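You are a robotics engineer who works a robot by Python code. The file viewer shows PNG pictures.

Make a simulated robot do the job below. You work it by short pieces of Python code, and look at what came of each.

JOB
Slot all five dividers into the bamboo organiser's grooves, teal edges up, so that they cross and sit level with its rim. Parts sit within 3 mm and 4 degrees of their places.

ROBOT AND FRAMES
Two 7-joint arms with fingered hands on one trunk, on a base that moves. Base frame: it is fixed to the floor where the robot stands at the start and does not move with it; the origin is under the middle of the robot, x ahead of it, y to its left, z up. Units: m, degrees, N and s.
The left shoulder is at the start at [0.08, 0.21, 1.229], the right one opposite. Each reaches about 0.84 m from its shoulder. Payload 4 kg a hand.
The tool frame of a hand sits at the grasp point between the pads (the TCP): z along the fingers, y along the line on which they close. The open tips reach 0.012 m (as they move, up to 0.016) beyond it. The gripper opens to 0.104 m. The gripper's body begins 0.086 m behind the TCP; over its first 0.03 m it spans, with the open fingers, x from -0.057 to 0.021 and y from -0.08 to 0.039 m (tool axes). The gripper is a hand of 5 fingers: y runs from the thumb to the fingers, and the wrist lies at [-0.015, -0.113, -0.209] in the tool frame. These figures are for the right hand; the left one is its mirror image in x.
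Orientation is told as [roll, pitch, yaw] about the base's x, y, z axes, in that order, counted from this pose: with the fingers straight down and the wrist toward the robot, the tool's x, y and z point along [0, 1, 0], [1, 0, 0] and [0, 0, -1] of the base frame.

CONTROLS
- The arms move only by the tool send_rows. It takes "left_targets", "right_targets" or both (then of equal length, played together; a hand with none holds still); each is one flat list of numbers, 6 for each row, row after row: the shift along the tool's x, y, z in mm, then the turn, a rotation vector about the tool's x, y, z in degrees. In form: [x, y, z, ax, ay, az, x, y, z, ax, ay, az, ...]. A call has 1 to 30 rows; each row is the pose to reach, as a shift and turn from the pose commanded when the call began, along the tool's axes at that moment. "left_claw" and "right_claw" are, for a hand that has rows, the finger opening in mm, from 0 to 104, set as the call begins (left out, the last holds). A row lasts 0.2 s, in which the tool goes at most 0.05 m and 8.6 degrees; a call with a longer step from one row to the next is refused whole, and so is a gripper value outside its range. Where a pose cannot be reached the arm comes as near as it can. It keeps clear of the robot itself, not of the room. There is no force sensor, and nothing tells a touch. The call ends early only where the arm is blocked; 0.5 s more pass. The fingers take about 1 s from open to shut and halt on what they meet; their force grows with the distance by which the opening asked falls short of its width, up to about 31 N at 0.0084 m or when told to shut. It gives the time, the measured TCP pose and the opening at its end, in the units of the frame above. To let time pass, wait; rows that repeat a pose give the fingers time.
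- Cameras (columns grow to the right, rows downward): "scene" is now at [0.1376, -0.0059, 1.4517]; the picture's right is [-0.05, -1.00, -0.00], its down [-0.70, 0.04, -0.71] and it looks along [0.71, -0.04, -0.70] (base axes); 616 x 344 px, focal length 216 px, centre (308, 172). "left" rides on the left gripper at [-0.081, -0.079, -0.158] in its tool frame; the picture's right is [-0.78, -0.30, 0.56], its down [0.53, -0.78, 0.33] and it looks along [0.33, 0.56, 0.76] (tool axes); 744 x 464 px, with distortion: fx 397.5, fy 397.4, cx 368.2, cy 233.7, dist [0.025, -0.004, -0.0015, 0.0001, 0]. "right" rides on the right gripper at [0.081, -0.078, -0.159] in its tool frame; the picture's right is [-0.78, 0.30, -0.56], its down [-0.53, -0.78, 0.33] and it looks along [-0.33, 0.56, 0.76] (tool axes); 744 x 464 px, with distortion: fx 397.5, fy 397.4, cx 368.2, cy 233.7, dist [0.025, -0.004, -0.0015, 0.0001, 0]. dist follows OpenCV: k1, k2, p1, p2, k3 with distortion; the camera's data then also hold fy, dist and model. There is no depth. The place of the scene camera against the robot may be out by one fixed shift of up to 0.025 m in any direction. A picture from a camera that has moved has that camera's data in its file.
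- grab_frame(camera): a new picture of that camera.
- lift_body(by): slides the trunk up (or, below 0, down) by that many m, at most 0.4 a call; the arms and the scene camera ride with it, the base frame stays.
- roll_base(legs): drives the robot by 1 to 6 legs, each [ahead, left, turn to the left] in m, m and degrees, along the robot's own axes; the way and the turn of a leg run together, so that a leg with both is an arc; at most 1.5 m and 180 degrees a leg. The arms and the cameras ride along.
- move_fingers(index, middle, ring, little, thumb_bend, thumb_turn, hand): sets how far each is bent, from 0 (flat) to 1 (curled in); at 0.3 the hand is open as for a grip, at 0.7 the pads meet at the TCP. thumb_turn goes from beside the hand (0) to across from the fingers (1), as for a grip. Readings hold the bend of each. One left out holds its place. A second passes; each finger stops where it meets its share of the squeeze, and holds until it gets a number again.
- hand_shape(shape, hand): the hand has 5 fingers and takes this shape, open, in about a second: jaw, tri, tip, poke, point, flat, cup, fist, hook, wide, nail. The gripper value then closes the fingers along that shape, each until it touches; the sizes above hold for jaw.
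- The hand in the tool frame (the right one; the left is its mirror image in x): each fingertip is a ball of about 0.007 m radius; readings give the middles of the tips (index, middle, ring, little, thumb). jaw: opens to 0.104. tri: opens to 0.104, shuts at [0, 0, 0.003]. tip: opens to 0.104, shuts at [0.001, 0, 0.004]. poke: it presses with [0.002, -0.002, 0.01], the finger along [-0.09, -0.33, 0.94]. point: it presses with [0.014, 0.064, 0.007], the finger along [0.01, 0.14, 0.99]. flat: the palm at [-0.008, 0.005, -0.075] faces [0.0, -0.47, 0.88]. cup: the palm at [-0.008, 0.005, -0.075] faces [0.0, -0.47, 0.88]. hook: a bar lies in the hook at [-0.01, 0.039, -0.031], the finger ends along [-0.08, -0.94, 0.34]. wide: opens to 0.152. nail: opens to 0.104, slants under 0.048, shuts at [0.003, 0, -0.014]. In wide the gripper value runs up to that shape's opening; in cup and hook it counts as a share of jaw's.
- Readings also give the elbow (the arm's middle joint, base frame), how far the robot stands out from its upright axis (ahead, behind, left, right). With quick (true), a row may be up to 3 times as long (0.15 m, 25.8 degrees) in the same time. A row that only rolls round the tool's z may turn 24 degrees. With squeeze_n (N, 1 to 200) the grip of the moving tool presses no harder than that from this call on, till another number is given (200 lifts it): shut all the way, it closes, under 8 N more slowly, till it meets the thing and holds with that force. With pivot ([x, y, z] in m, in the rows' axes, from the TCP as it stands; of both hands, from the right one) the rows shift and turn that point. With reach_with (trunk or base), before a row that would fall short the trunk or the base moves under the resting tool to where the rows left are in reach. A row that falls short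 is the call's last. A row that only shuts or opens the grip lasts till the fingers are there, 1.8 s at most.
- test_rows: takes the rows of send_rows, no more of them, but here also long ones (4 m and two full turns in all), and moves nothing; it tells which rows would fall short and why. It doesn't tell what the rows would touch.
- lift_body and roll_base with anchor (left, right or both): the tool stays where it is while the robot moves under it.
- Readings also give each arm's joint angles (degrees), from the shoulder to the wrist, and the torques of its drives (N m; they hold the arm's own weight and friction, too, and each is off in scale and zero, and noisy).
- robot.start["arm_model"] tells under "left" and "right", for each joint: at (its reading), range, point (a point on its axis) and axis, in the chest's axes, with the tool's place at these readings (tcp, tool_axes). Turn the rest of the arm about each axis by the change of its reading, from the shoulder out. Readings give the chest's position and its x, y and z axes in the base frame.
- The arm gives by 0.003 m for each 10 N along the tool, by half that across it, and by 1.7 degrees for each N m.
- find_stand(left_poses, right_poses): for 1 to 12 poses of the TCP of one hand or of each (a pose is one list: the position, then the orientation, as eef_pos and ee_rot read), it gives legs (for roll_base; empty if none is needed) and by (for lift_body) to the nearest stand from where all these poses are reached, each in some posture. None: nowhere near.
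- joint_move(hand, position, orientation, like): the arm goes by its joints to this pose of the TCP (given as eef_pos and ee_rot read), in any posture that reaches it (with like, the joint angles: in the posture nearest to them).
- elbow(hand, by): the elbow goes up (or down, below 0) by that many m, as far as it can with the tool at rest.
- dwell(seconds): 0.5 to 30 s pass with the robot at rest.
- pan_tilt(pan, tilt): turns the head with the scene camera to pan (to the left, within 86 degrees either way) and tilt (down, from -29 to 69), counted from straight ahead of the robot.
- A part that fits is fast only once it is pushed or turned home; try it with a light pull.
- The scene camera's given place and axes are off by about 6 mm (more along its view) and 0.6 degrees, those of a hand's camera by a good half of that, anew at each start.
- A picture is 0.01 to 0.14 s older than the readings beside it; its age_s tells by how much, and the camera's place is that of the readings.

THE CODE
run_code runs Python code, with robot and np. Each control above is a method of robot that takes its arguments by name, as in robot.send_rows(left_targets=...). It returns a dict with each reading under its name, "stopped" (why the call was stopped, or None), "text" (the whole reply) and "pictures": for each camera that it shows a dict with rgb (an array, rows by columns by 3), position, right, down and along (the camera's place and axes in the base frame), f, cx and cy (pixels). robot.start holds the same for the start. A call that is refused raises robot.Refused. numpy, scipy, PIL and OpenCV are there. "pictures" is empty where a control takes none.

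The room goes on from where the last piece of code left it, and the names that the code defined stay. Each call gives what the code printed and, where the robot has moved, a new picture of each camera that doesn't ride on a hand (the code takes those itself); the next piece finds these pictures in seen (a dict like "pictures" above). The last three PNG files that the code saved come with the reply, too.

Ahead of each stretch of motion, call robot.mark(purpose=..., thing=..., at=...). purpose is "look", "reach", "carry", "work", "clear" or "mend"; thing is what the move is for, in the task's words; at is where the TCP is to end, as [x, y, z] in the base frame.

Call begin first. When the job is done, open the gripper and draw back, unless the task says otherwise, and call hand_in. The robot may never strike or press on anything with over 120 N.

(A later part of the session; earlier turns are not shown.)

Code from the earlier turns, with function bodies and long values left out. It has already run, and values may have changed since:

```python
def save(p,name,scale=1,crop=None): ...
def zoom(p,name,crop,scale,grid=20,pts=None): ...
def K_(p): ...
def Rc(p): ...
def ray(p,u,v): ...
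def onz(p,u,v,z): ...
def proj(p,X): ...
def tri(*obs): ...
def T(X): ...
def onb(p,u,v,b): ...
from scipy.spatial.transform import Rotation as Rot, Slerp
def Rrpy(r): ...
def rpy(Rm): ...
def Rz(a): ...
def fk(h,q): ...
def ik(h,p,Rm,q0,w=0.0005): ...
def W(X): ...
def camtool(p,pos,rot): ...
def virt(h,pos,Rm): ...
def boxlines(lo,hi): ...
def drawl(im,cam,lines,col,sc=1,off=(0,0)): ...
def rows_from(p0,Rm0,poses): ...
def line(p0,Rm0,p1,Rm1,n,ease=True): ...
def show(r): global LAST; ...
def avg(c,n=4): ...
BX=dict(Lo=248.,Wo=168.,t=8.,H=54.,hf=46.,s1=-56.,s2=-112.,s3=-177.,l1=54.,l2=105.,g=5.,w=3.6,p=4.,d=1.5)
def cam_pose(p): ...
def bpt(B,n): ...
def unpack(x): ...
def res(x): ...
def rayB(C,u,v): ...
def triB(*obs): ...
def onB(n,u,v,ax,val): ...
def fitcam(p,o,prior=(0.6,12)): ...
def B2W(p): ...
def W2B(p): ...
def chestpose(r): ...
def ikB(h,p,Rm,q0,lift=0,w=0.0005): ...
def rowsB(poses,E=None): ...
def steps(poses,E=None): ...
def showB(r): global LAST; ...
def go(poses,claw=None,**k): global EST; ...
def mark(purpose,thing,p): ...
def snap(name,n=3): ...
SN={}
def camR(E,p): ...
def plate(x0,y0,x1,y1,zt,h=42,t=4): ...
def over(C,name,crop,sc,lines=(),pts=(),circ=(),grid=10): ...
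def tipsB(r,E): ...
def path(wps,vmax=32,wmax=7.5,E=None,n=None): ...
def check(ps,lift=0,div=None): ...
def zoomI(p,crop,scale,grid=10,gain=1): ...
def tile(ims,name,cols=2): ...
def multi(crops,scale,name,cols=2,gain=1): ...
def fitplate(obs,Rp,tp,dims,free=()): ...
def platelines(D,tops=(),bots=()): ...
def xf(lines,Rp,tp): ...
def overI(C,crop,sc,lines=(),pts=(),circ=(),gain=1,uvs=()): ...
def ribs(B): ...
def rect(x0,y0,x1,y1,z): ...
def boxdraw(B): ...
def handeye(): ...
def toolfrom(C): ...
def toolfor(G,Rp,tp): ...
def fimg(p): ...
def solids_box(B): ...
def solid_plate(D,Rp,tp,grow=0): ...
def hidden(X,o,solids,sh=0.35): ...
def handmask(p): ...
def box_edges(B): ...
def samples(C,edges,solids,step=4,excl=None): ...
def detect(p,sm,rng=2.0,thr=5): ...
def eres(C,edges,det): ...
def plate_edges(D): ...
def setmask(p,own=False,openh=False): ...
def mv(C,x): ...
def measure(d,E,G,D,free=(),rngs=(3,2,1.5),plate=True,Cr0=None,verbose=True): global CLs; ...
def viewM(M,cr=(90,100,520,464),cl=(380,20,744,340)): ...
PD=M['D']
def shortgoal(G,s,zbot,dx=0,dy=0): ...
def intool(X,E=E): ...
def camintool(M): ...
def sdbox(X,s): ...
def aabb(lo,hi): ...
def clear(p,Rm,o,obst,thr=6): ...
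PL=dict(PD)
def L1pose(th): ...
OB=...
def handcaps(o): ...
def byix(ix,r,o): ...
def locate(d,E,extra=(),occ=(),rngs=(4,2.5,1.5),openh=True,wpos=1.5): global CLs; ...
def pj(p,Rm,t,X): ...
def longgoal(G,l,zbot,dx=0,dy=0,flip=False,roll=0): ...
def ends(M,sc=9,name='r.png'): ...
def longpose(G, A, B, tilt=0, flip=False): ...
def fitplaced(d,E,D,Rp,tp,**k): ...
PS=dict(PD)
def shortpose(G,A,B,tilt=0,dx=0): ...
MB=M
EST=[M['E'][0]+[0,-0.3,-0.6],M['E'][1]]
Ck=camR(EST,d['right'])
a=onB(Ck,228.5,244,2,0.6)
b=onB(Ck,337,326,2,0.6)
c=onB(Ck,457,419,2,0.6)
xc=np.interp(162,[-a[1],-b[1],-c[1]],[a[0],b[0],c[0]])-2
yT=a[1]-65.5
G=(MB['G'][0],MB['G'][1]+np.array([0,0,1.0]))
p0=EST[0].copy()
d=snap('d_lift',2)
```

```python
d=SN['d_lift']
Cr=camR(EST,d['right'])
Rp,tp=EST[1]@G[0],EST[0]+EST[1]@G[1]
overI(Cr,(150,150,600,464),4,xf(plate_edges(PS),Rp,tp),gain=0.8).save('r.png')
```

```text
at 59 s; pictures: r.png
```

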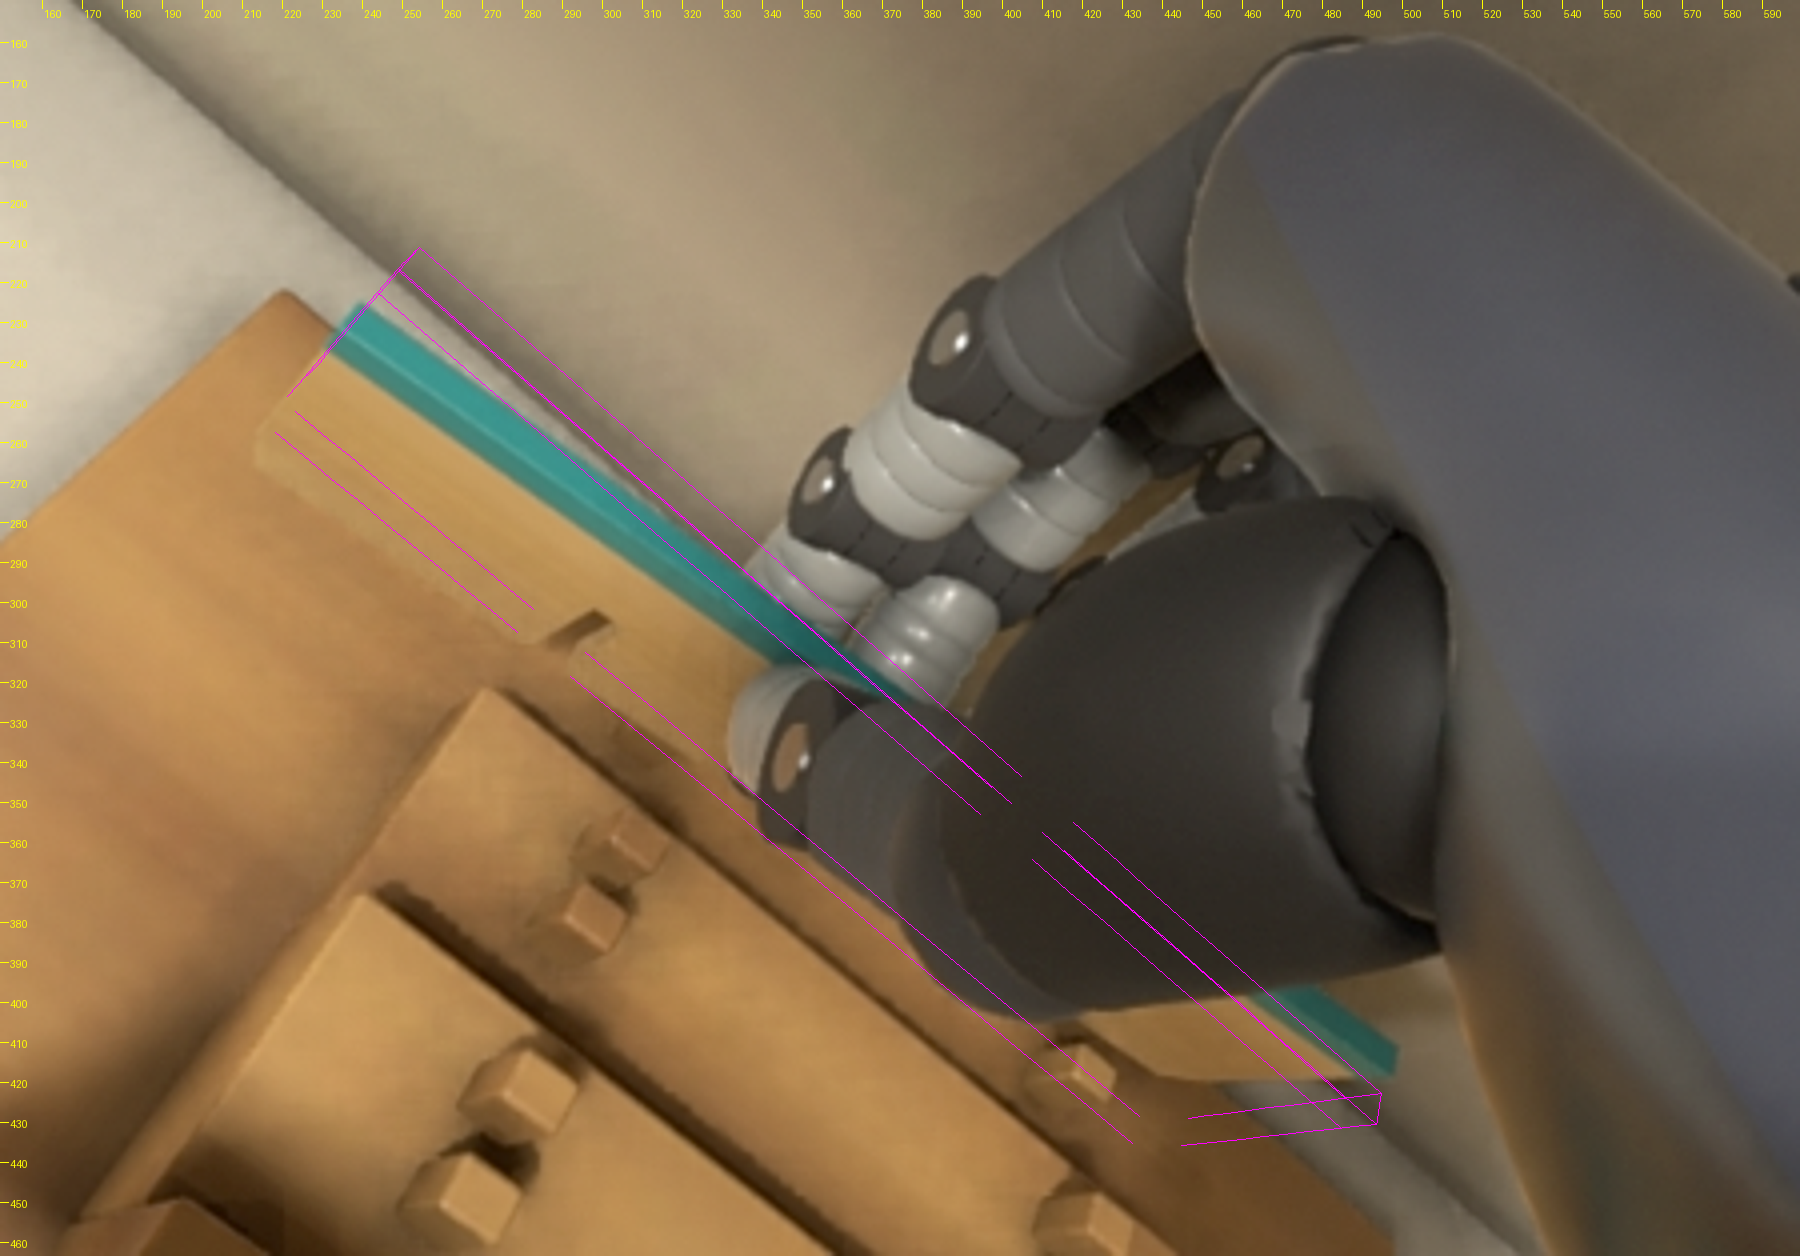

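```python
obs=[(Cr,lambda D:(0,2,0),(239.5,225)),(Cr,lambda D:(0,-2,0),(234.5,231)),(Cr,lambda D:(0,-2,D['ht']),(231,235.5)),
     (Cr,lambda D:(-D['Ln'],2,0),(498.8,411)),(Cr,lambda D:(-D['Ln'],-2,0),(497.8,418.5)),
     (Cr,lambda D:(0,-2,D['h']-D['cz']),(213,258)),(Cr,lambda D:(-D['cx'],-2,D['h']),(213,266)),(Cr,lambda D:(-D['Ln']+D['cx'],-2,D['h']),(438.5,418))]
Rp2,tp2,_=fitplate(obs,Rp,tp,PS)
Gc=(EST[1].T@Rp2,EST[1].T@(tp2-EST[0]))
print(Rot.from_matrix(Gc[0]).as_rotvec(degrees=True),Gc[1],rpy(Rp2),tp2)
overI(Cr,(150,150,600,464),4,xf(plate_edges(PS),Rp2,tp2),gain=0.8).save('r.png')
```

```text
res [ 0.5 -0.6  0.   0.3 -0.4  0.8 -0.2 -0.3 -0.4 -0.   0.5 -0.  -0.8 -0.7  0.8  0.5]
[ 1.6739 -1.7175  6.048 ] [66.8428  3.5015 -3.9479] [-0.9541 -6.375   5.3907] [337.8414 -96.4174  28.0968]
at 59 s; pictures: r.png
```

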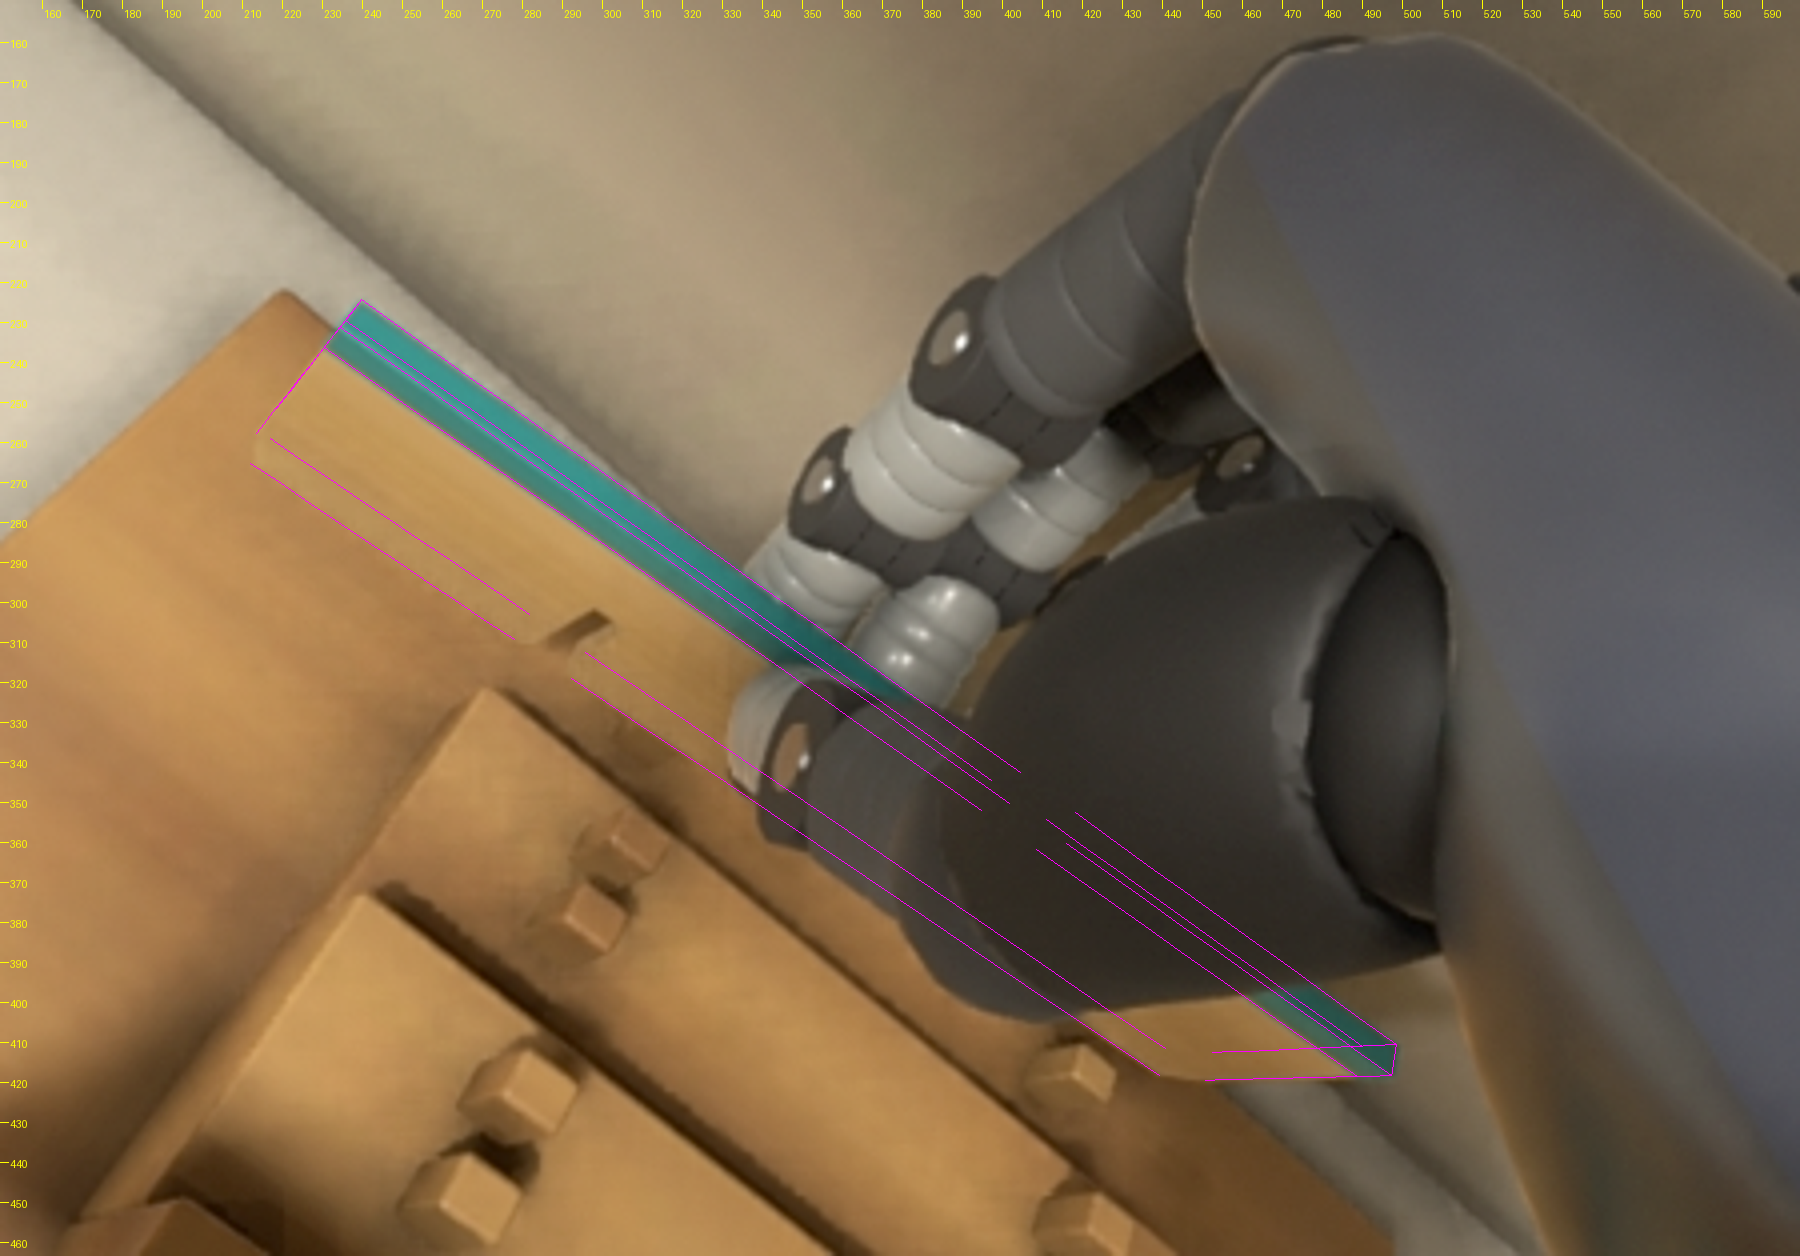

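```python
G=Gc
g=shortgoal(G,'s3',9)
print(g[0],rpy(g[1]))
ps=path([((329,-175,52),(0,-9,9),22),((306,-178,82),(0,-14,9)),((262,-180,93),(0,-16,12)),((205,-181,92),(0,-13,28)),((132,-181,74),(0.5,-6,62)),(g[0],rpy(g[1]),20)],wmax=8)
check(ps)
print(OB.keys())
def plate_pts(D,G,p,Rm):
    xs=np.linspace(0,-D['Ln'],25);P=np.array([(x,y,z) for x in xs for y in (-2,2) for z in (0,D['h']/2,D['h'])])
    return (P@G[0].T+G[1])@Rm.T+p
def dense(ps,E=None,k=4):
    E=E or EST;out=[];a=(E[0],E[1])
    for b in ps:
        out+=line(a[0],a[1],b[0],b[1],k,ease=False);a=b
    return out
for p,Rm in dense(ps,k=2):
    X=plate_pts(PS,G,p,Rm)
    print(p.round(),'low',X[:,2].min().round(1),'xr',X[:,0].min().round(),X[:,0].max().round(),{k:round(float(sdbox(X,s).min()),1) for k,s in OB.items() if sdbox(X,s).min()<25})
```

```text
[  75.9417 -177.8612   44.5515] [ 1.6266 -1.7611 96.0239]
[ 339. -171.   38.] [ 0. -8. 10.] q [ -0.  43. -20.  61.   6. -58.  11.] 0.0 wr [ 201. -210.  228.] shelf gap 65 
[ 326. -176.   57.] [ 0. -9.  9.] q [  1.  41. -20.  68.   5. -61.  11.] 0.0 wr [ 183. -214.  245.] shelf gap 48 
[ 307. -178.   81.] [  0. -14.   9.] q [  2.  36. -20.  79.   3. -63.  12.] 0.0 wr [ 151. -218.  257.] shelf gap 36 
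[ 279. -179.   91.] [  0. -16.  10.] q [  3.  31. -21.  87.   3. -65.  10.] 0.0 wr [ 119. -224.  262.] shelf gap 43 
[ 250. -180.   93.] [  0. -16.  14.] q [  6.  27. -21.  94.   6. -67.   5.] 0.0 wr [  92. -235.  263.] shelf gap 58 
[ 222. -181.   93.] [  0. -14.  22.] q [  9.  25. -21.  99.  15. -70.  -5.] 0.0 wr [  78. -255.  267.] shelf gap 67 
[ 200. -181.   92.] [  0. -13.  30.] q [ 12.  24. -21. 101.  23. -74. -14.] 0.0 wr [  72. -272.  271.] shelf gap 70 
[ 182. -181.   89.] [  0. -11.  37.] q [ 14.  23. -21. 101.  29. -79. -22.] 0.0 wr [  70. -285.  273.] shelf gap 70 
[ 166. -181.   86.] [ 0. -9. 44.] q [ 16.  24. -21. 101.  35. -83. -29.] 0.0 wr [  72. -295.  273.] shelf gap 68 
[ 151. -181.   81.] [ 0. -8. 52.] q [ 17.  24. -21. 100.  39. -87. -35.] 0.0 wr [  77. -302.  273.] shelf gap 65 
[ 138. -181.   76.] [ 0. -6. 59.] q [ 18.  25. -22.  99.  43. -91. -41.] 0.0 wr [  82. -307.  271.] shelf gap 62 
[ 124. -181.   71.] [ 1. -5. 66.] q [ 19.  26. -22.  97.  47. -95. -47.] 0.0 wr [  87. -309.  269.] shelf gap 59 
[ 111. -180.   65.] [ 1. -4. 74.] q [ 19.  26. -23.  96.  49. -98. -52.] 0.0 wr [  92. -309.  265.] shelf gap 57 
[  98. -180.   59.] [ 1. -3. 81.] q [  19.   27.  -24.   94.   52. -102.  -57.] 0.0 wr [  98. -307.  261.] shelf gap 56 
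[  87. -179.   52.] [ 1. -2. 89.] q [  19.   28.  -26.   93.   53. -105.  -63.] 0.0 wr [ 104. -302.  256.] shelf gap 56 
[  76. -178.   45.] [ 2. -2. 96.] q [  19.   28.  -27.   91.   55. -107.  -68.] 0.0 wr [ 109. -295.  250.] shelf gap 58 
dict_keys(['block', 'L2', 'box', 'plate', 'table', 'cloth'])
[ 344. -167.   31.] low -6.2 xr 332.0 353.0 {}
[ 339. -171.   38.] low 0.9 xr 329.0 347.0 {}
[ 332. -173.   47.] low 10.5 xr 322.0 340.0 {}
[ 326. -176.   57.] low 20.1 xr 316.0 333.0 {}
[ 316. -177.   69.] low 32.6 xr 307.0 325.0 {}
[ 307. -178.   81.] low 45.1 xr 297.0 317.0 {}
[ 293. -179.   86.] low 50.1 xr 282.0 305.0 {}
[ 279. -179.   91.] low 55.0 xr 267.0 292.0 {}
[ 264. -180.   92.] low 56.0 xr 251.0 281.0 {'L2': 19.3}
[ 250. -180.   93.] low 57.0 xr 234.0 269.0 {'L2': 17.3}
[ 236. -181.   93.] low 56.6 xr 216.0 261.0 {'L2': 17.2}
[ 222. -181.   93.] low 56.3 xr 198.0 253.0 {'L2': 17.2}
[ 211. -181.   92.] low 55.7 xr 183.0 247.0 {'L2': 17.0}
[ 200. -181.   92.] low 55.2 xr 167.0 241.0 {'L2': 16.9}
[ 191. -181.   91.] low 54.0 xr 155.0 237.0 {'L2': 16.8}
[ 182. -181.   89.] low 52.8 xr 142.0 232.0 {'L2': 17.3}
[ 174. -181.   88.] low 50.9 xr 131.0 229.0 {'L2': 17.9}
[ 166. -181.   86.] low 49.0 xr 120.0 225.0 {'L2': 19.5}
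[ 159. -181.   83.] low 46.6 xr 109.0 222.0 {'L2': 21.2}
[ 151. -181.   81.] low 44.3 xr 99.0 218.0 {'L2': 23.7}
[ 144. -181.   78.] low 41.7 xr 90.0 215.0 {}
[ 138. -181.   76.] low 39.3 xr 81.0 211.0 {}
[ 131. -181.   73.] low 36.8 xr 72.0 208.0 {}
[ 124. -181.   71.] low 34.4 xr 63.0 204.0 {}
[ 117. -181.   68.] low 31.6 xr 55.0 200.0 {'block': 24.1}
[ 111. -180.   65.] low 28.9 xr 47.0 195.0 {'block': 23.0}
[ 105. -180.   62.] low 25.8 xr 40.0 191.0 {'block': 22.8}
[  98. -180.   59.] low 22.8 xr 32.0 187.0 {'block': 24.0, 'box': 23.8}
[  93. -179.   55.] low 19.4 xr 26.0 182.0 {'box': 20.3}
[  87. -179.   52.] low 16.1 xr 20.0 177.0 {'box': 16.7}
[  81. -178.   48.] low 12.5 xr 14.0 172.0 {'box': 12.9}
[  76. -178.   45.] low 9.0 xr 9.0 167.0 {'box': 9.0}
at 59 s; pictures: none, as the robot has not moved
```

```python
mark('carry','third short divider',shortgoal(G,'s3',-41.5)[0])
r=go(ps)
d=snap('c_hover')
Cl,Cr,E2=locate(d,EST,openh=False,wpos=2.5)
Rp,tp=E2[1]@G[0],E2[0]+E2[1]@G[1]
ln=xf(plate_edges(PS),Rp,tp)
overI(Cr,(90,100,560,464),3.5,ln+boxdraw(BX),gain=0.7).save('r.png')
overI(Cl,(330,0,744,340),4,ln+boxdraw(BX),gain=0.7).save('l.png')
```

```text
t 63.0 stopped None chest [0.2492, -0.1241, 1.2277]
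 tcp [  78.5 -180.6   41.8] [ 1.56 -2.12 96.62] gap 0.0001 q [20.5, 28.4, -28.2, 90.4, 55.6, -107.2, -68.9] elb [-144. -359.  104.]
 tips [[6.0, 4.4, 4.2], [-11.2, 3.2, 2.4], [-28.5, 1.3, -0.3], [-43.2, 2.0, -12.6], [1.4, -8.6, 2.5]] [0.7, 0.71, 0.72, 0.72, 0.69, 1.0] tq [-0.5, 13.53, 1.22, 3.23, 1.0, 0.19, -0.02]
 est [  75.9 -177.9   44.6] [ 1.63 -1.76 96.02]
551 0.16 moved [ 0.01 -0.41  0.18] [0.09 0.01 0.08]
379 0.17 moved [ 1.96 -2.08 -2.39] [ 0.24 -0.02  0.48]
tool [  77.23 -178.73   42.54] [ 1.58 -2.   96.5 ] vs [  75.94 -177.86   44.55] [ 1.63 -1.76 96.02]
at 63 s; pictures: scene, r.png, l.png
```

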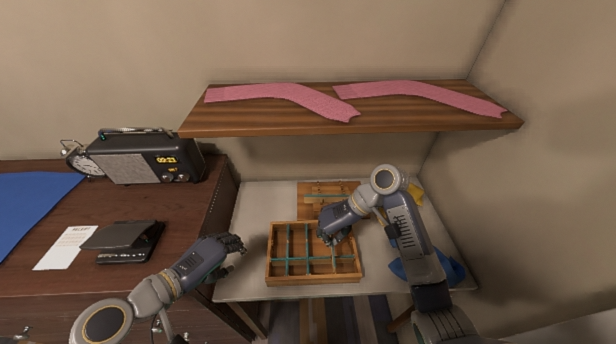

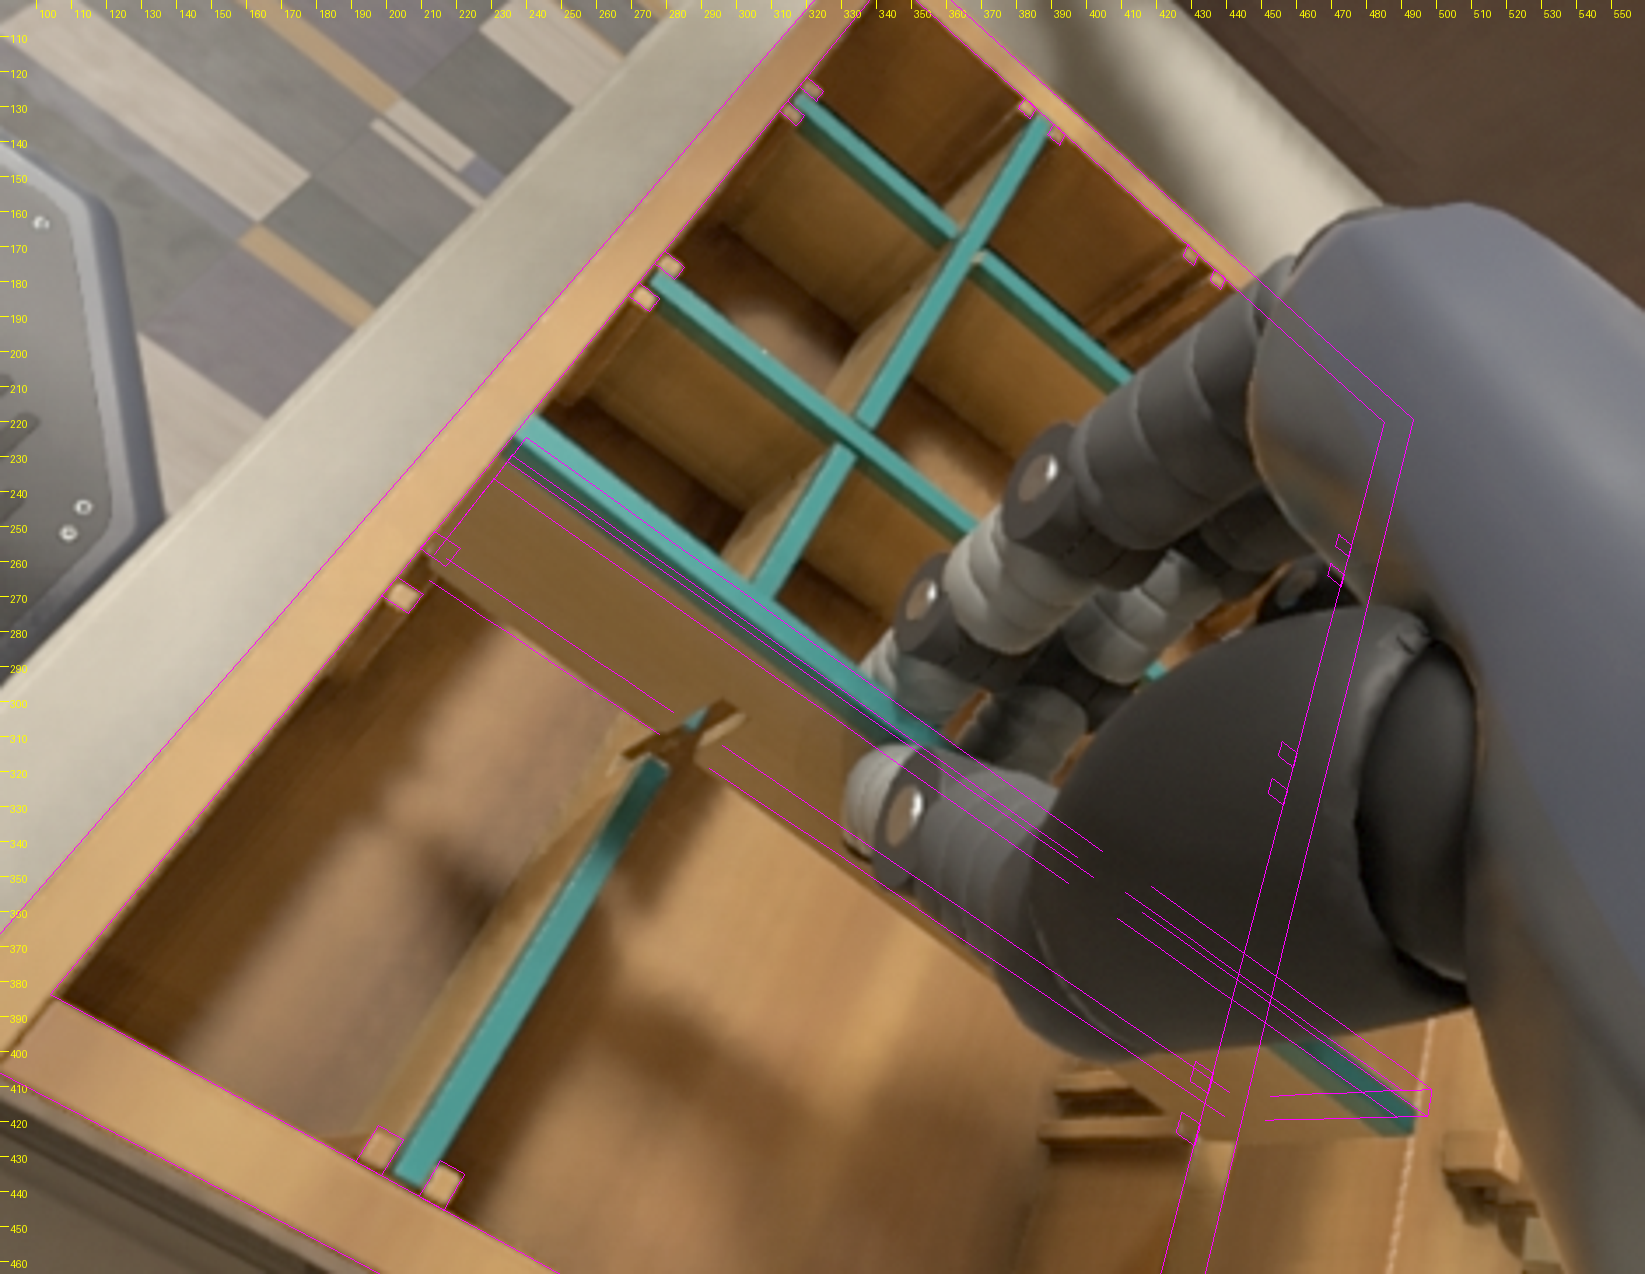

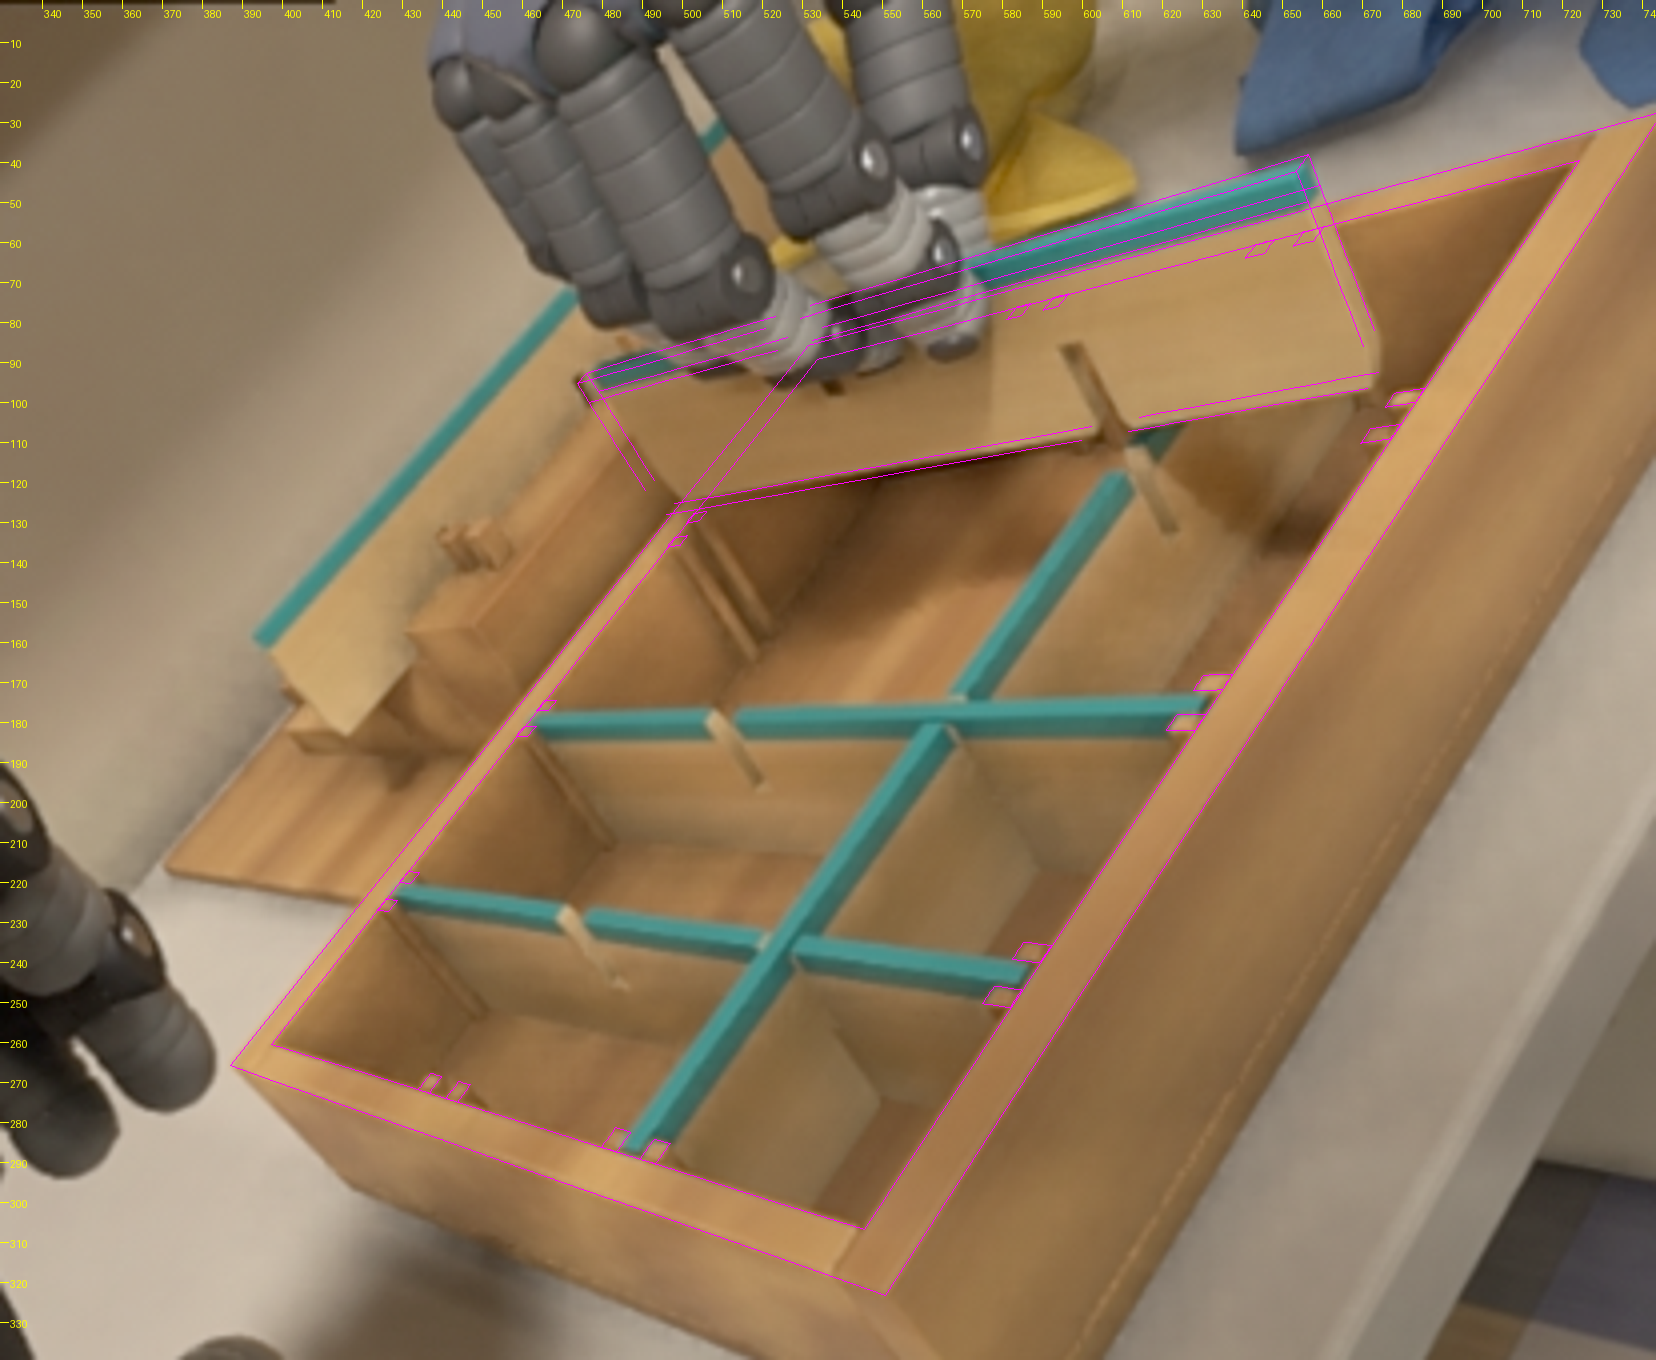

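```python
obs=[(Cr,lambda D:(0,2,0),(241.5,218)),(Cr,lambda D:(0,-2,0),(236,224.5)),(Cr,lambda D:(0,-2,D['ht']),(232.5,229.5)),
     (Cr,lambda D:(-D['Ln'],2,0),(494,416.5)),(Cr,lambda D:(-D['Ln'],-2,0),(493,424)),
     (Cr,lambda D:(-D['cx'],-2,D['h']),(212,261)),(Cr,lambda D:(-D['Ln']+D['cx'],-2,D['h']),(432,424.5)),
     (Cl,lambda D:(0,-2,0),(654,39.5)),(Cl,lambda D:(-D['cx'],2,D['h']),(673,96)),(Cl,lambda D:(-D['Ln'],2,0),(477,93.5))]
Rp2,tp2,_=fitplate(obs,Rp,tp,PS)
G=(E2[1].T@Rp2,E2[1].T@(tp2-E2[0]))
M=measure(d,E2,G,PS)
viewM(M)
```

```text
res [ 0.9  0.1  0.8 -0.1 -0.1  0.2 -0.2 -0.1 -0.5  0.1 -0.7 -0.3  1.4  0.4  1.9 -0.5 -0.3  0.3  0.3  0.8]
n [504, 360, 190, 232] med [0.15, 0.18, 0.15, 0.1]
left cam moved [0.01 0.02 0.08] [0.03 0.   0.03]
tool [  77.27 -178.7    42.7 ] [ 1.64 -1.95 96.5 ] vs [  77.23 -178.73   42.54] [ 1.58 -2.   96.5 ]
plate rpy [ 0.26  1.86 88.02] {} grip [ 3.67 -1.38  8.55] [68.01  6.6  -4.28]
  A top [   9.13 -180.05   49.14]
  A bot [   8.89 -181.39    7.66]
  B top [ 166.83 -185.53   48.43]
  B bot [ 166.6  -186.87    6.96]
at 63 s; pictures: r.png, l.png
```

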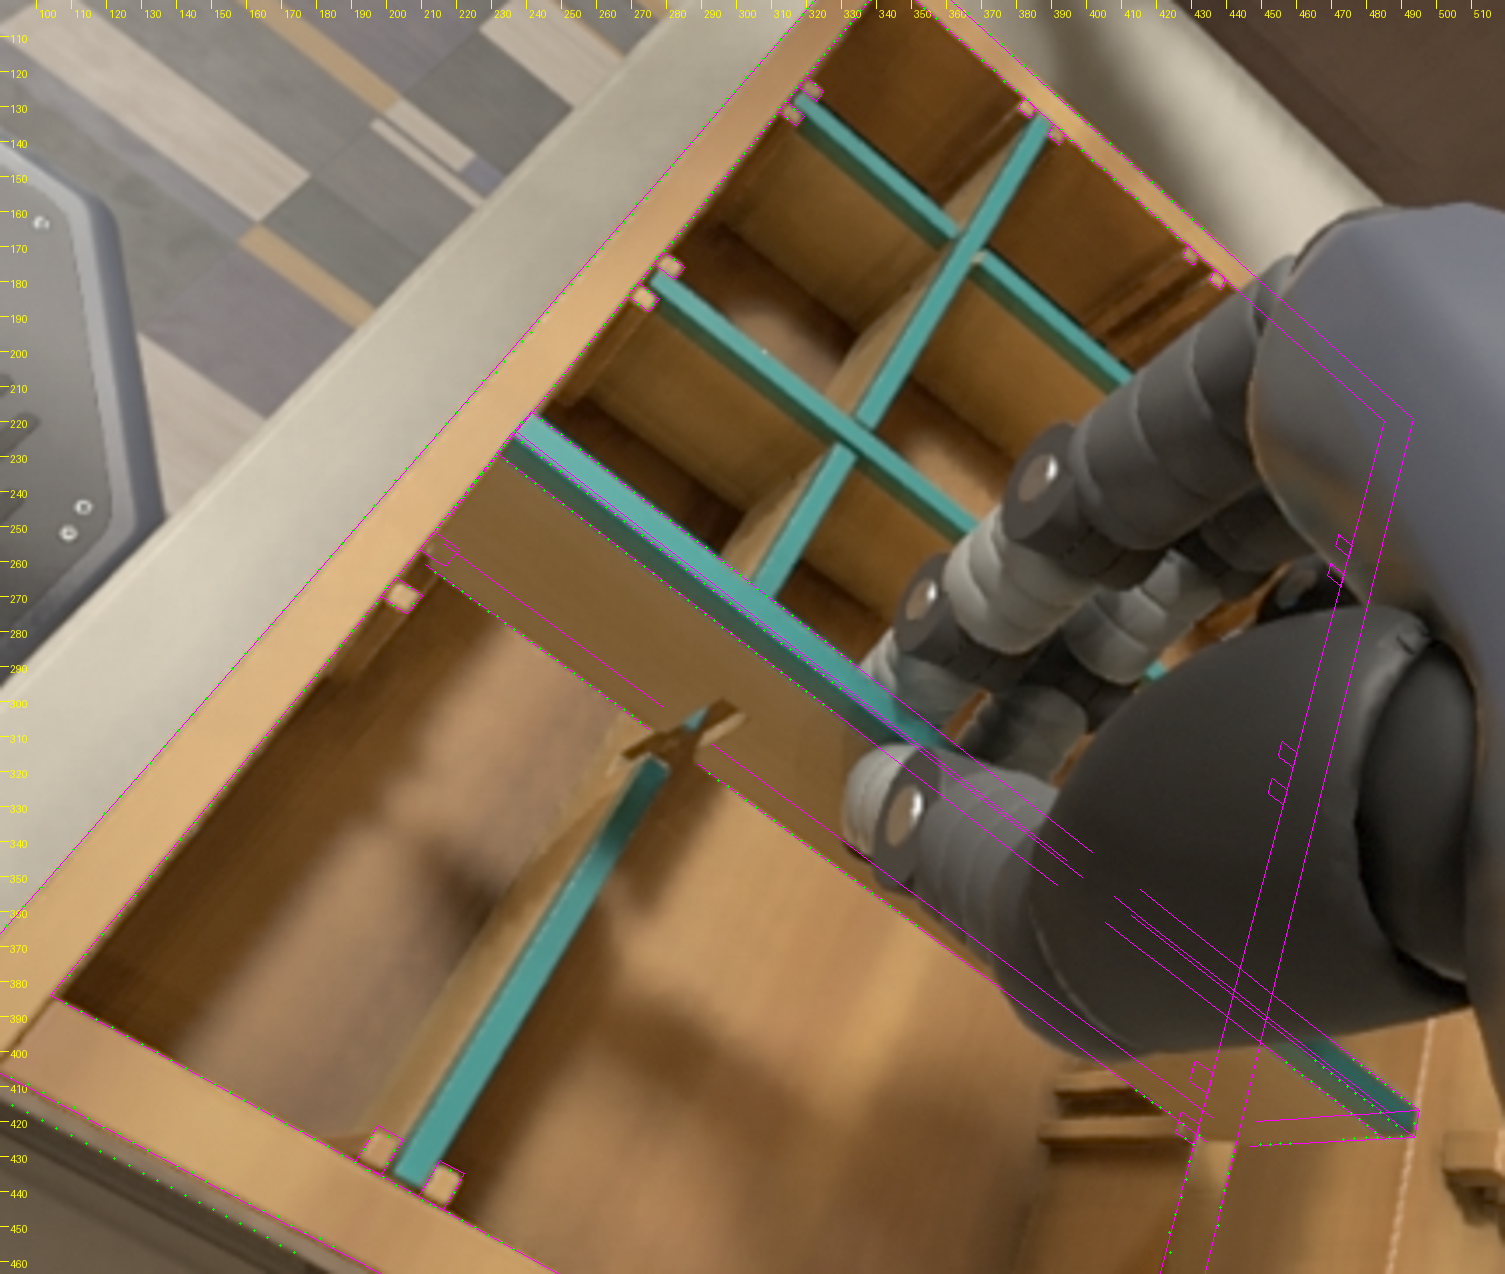

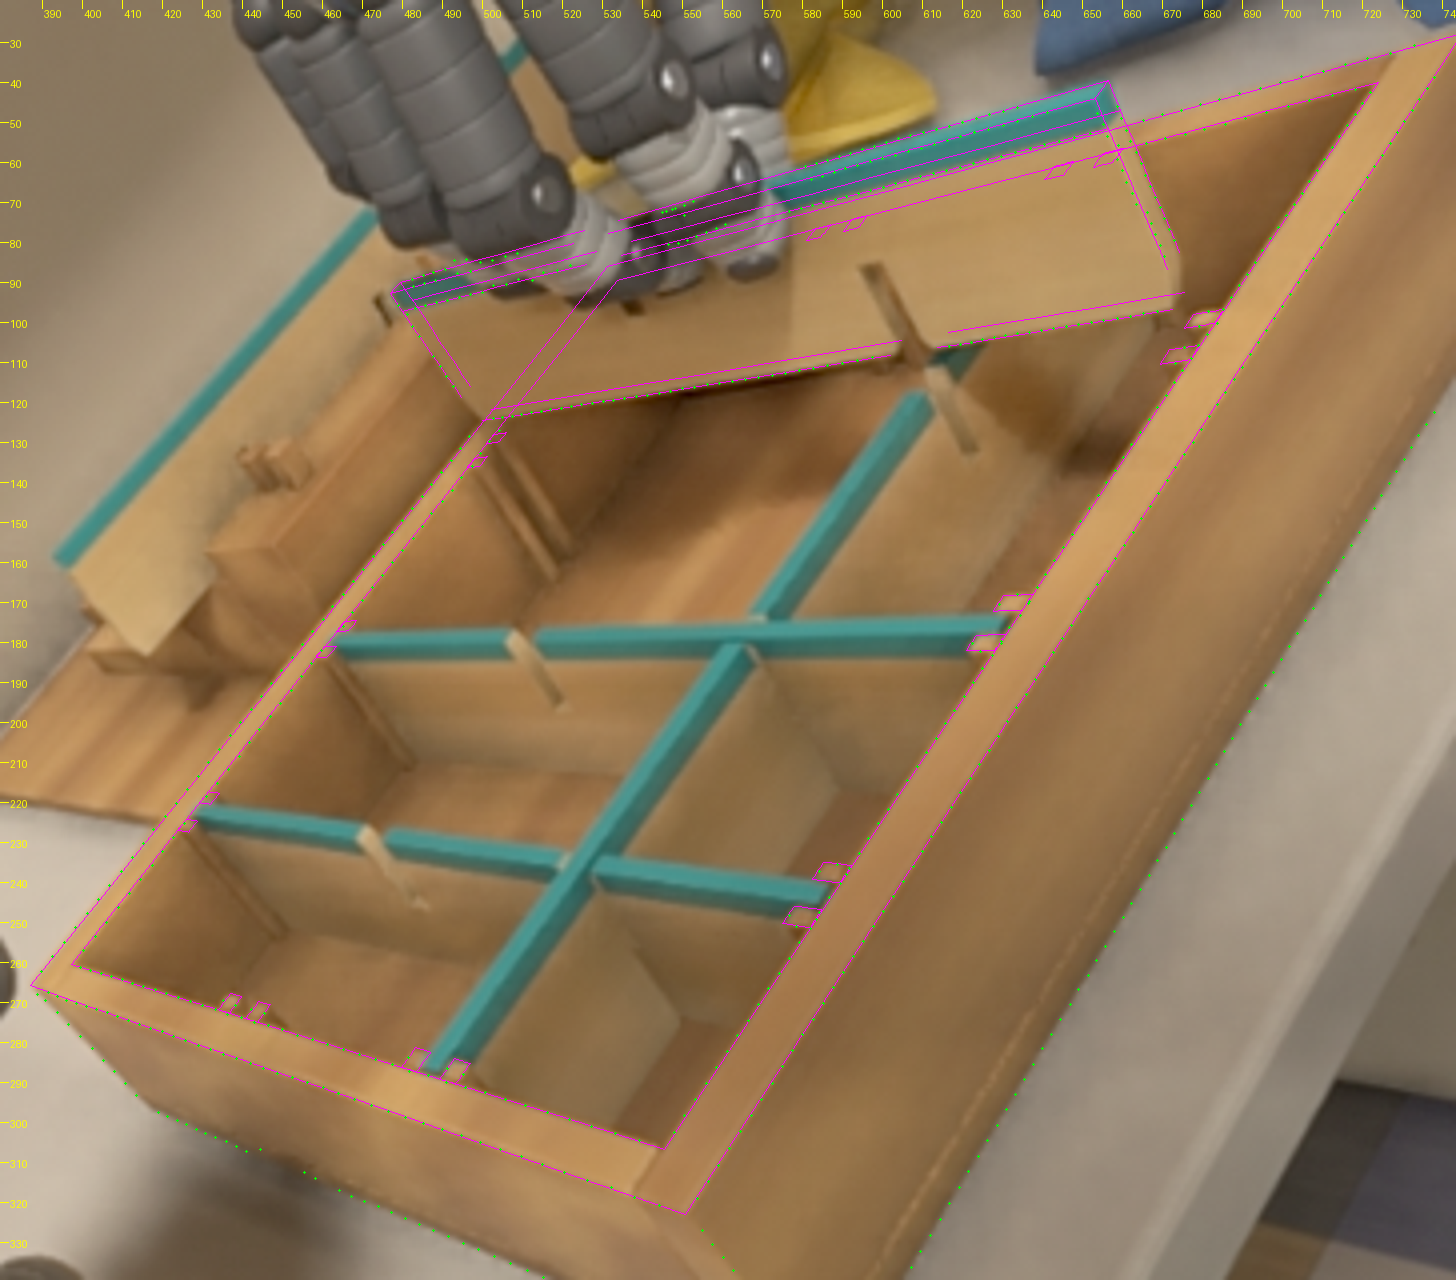

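```python
G=M['G'];EST=M['E'];CLs=M['Cl'][1:];s=BX['s3']
g=shortpose(G,(s+0.2,3),(s+0.2,3))
r=go(line(EST[0],EST[1],g[0],g[1],2))
d=snap('c_sq')
Cl,Cr,E2=locate(d,EST,openh=False,wpos=1.0)
M=measure(d,E2,G,PS,rngs=(4,3,2,1.5))
viewM(M)
```

```text
t 63.9 stopped None chest [0.2494, -0.1242, 1.2277]
 tcp [  78.  -177.9   39.7] [ 0.96 -3.92 98.22] gap 0.0001 q [20.6, 28.0, -27.9, 89.2, 57.0, -106.8, -71.6] elb [-147. -356.  103.]
 tips [[6.8, 4.1, 4.3], [-11.2, 3.2, 2.4], [-28.5, 1.3, -0.3], [-43.2, 2.0, -12.6], [1.4, -8.6, 2.5]] [0.7, 0.71, 0.72, 0.72, 0.69, 1.0] tq [0.84, 13.09, 1.01, 3.63, 0.87, 0.27, -0.05]
 est [  77.3 -177.5   38.5] [ 1.11 -3.76 98.51]
534 0.14 moved [ 0.09 -0.33  0.01] [0.04 0.01 0.02]
370 0.17 moved [-0.45  1.13  0.37] [ 0.09 -0.04 -0.26]
tool [  77.41 -176.37   39.05] [ 1.06 -3.84 98.26] vs [  77.34 -177.45   38.49] [ 1.11 -3.76 98.51]
n [499, 353, 185, 233] med [0.15, 0.17, 0.11, 0.1]
left cam moved [ 0.07 -0.1   0.01] [ 0.    0.01 -0.  ]
tool [  77.41 -176.36   39.16] [ 1.06 -3.8  98.26] vs [  77.41 -176.37   39.05] [ 1.06 -3.84 98.26]
plate rpy [ 0.08 -0.01 90.15] {} grip [ 3.71 -1.25  8.14] [68.02  6.1  -4.39]
  A top [   9.37 -180.45   45.2 ]
  A bot [   9.31 -180.45    3.7 ]
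  B top [ 167.17 -180.03   44.97]
  B bot [ 167.11 -180.03    3.47]
at 64 s; pictures: scene, r.png, l.png
```

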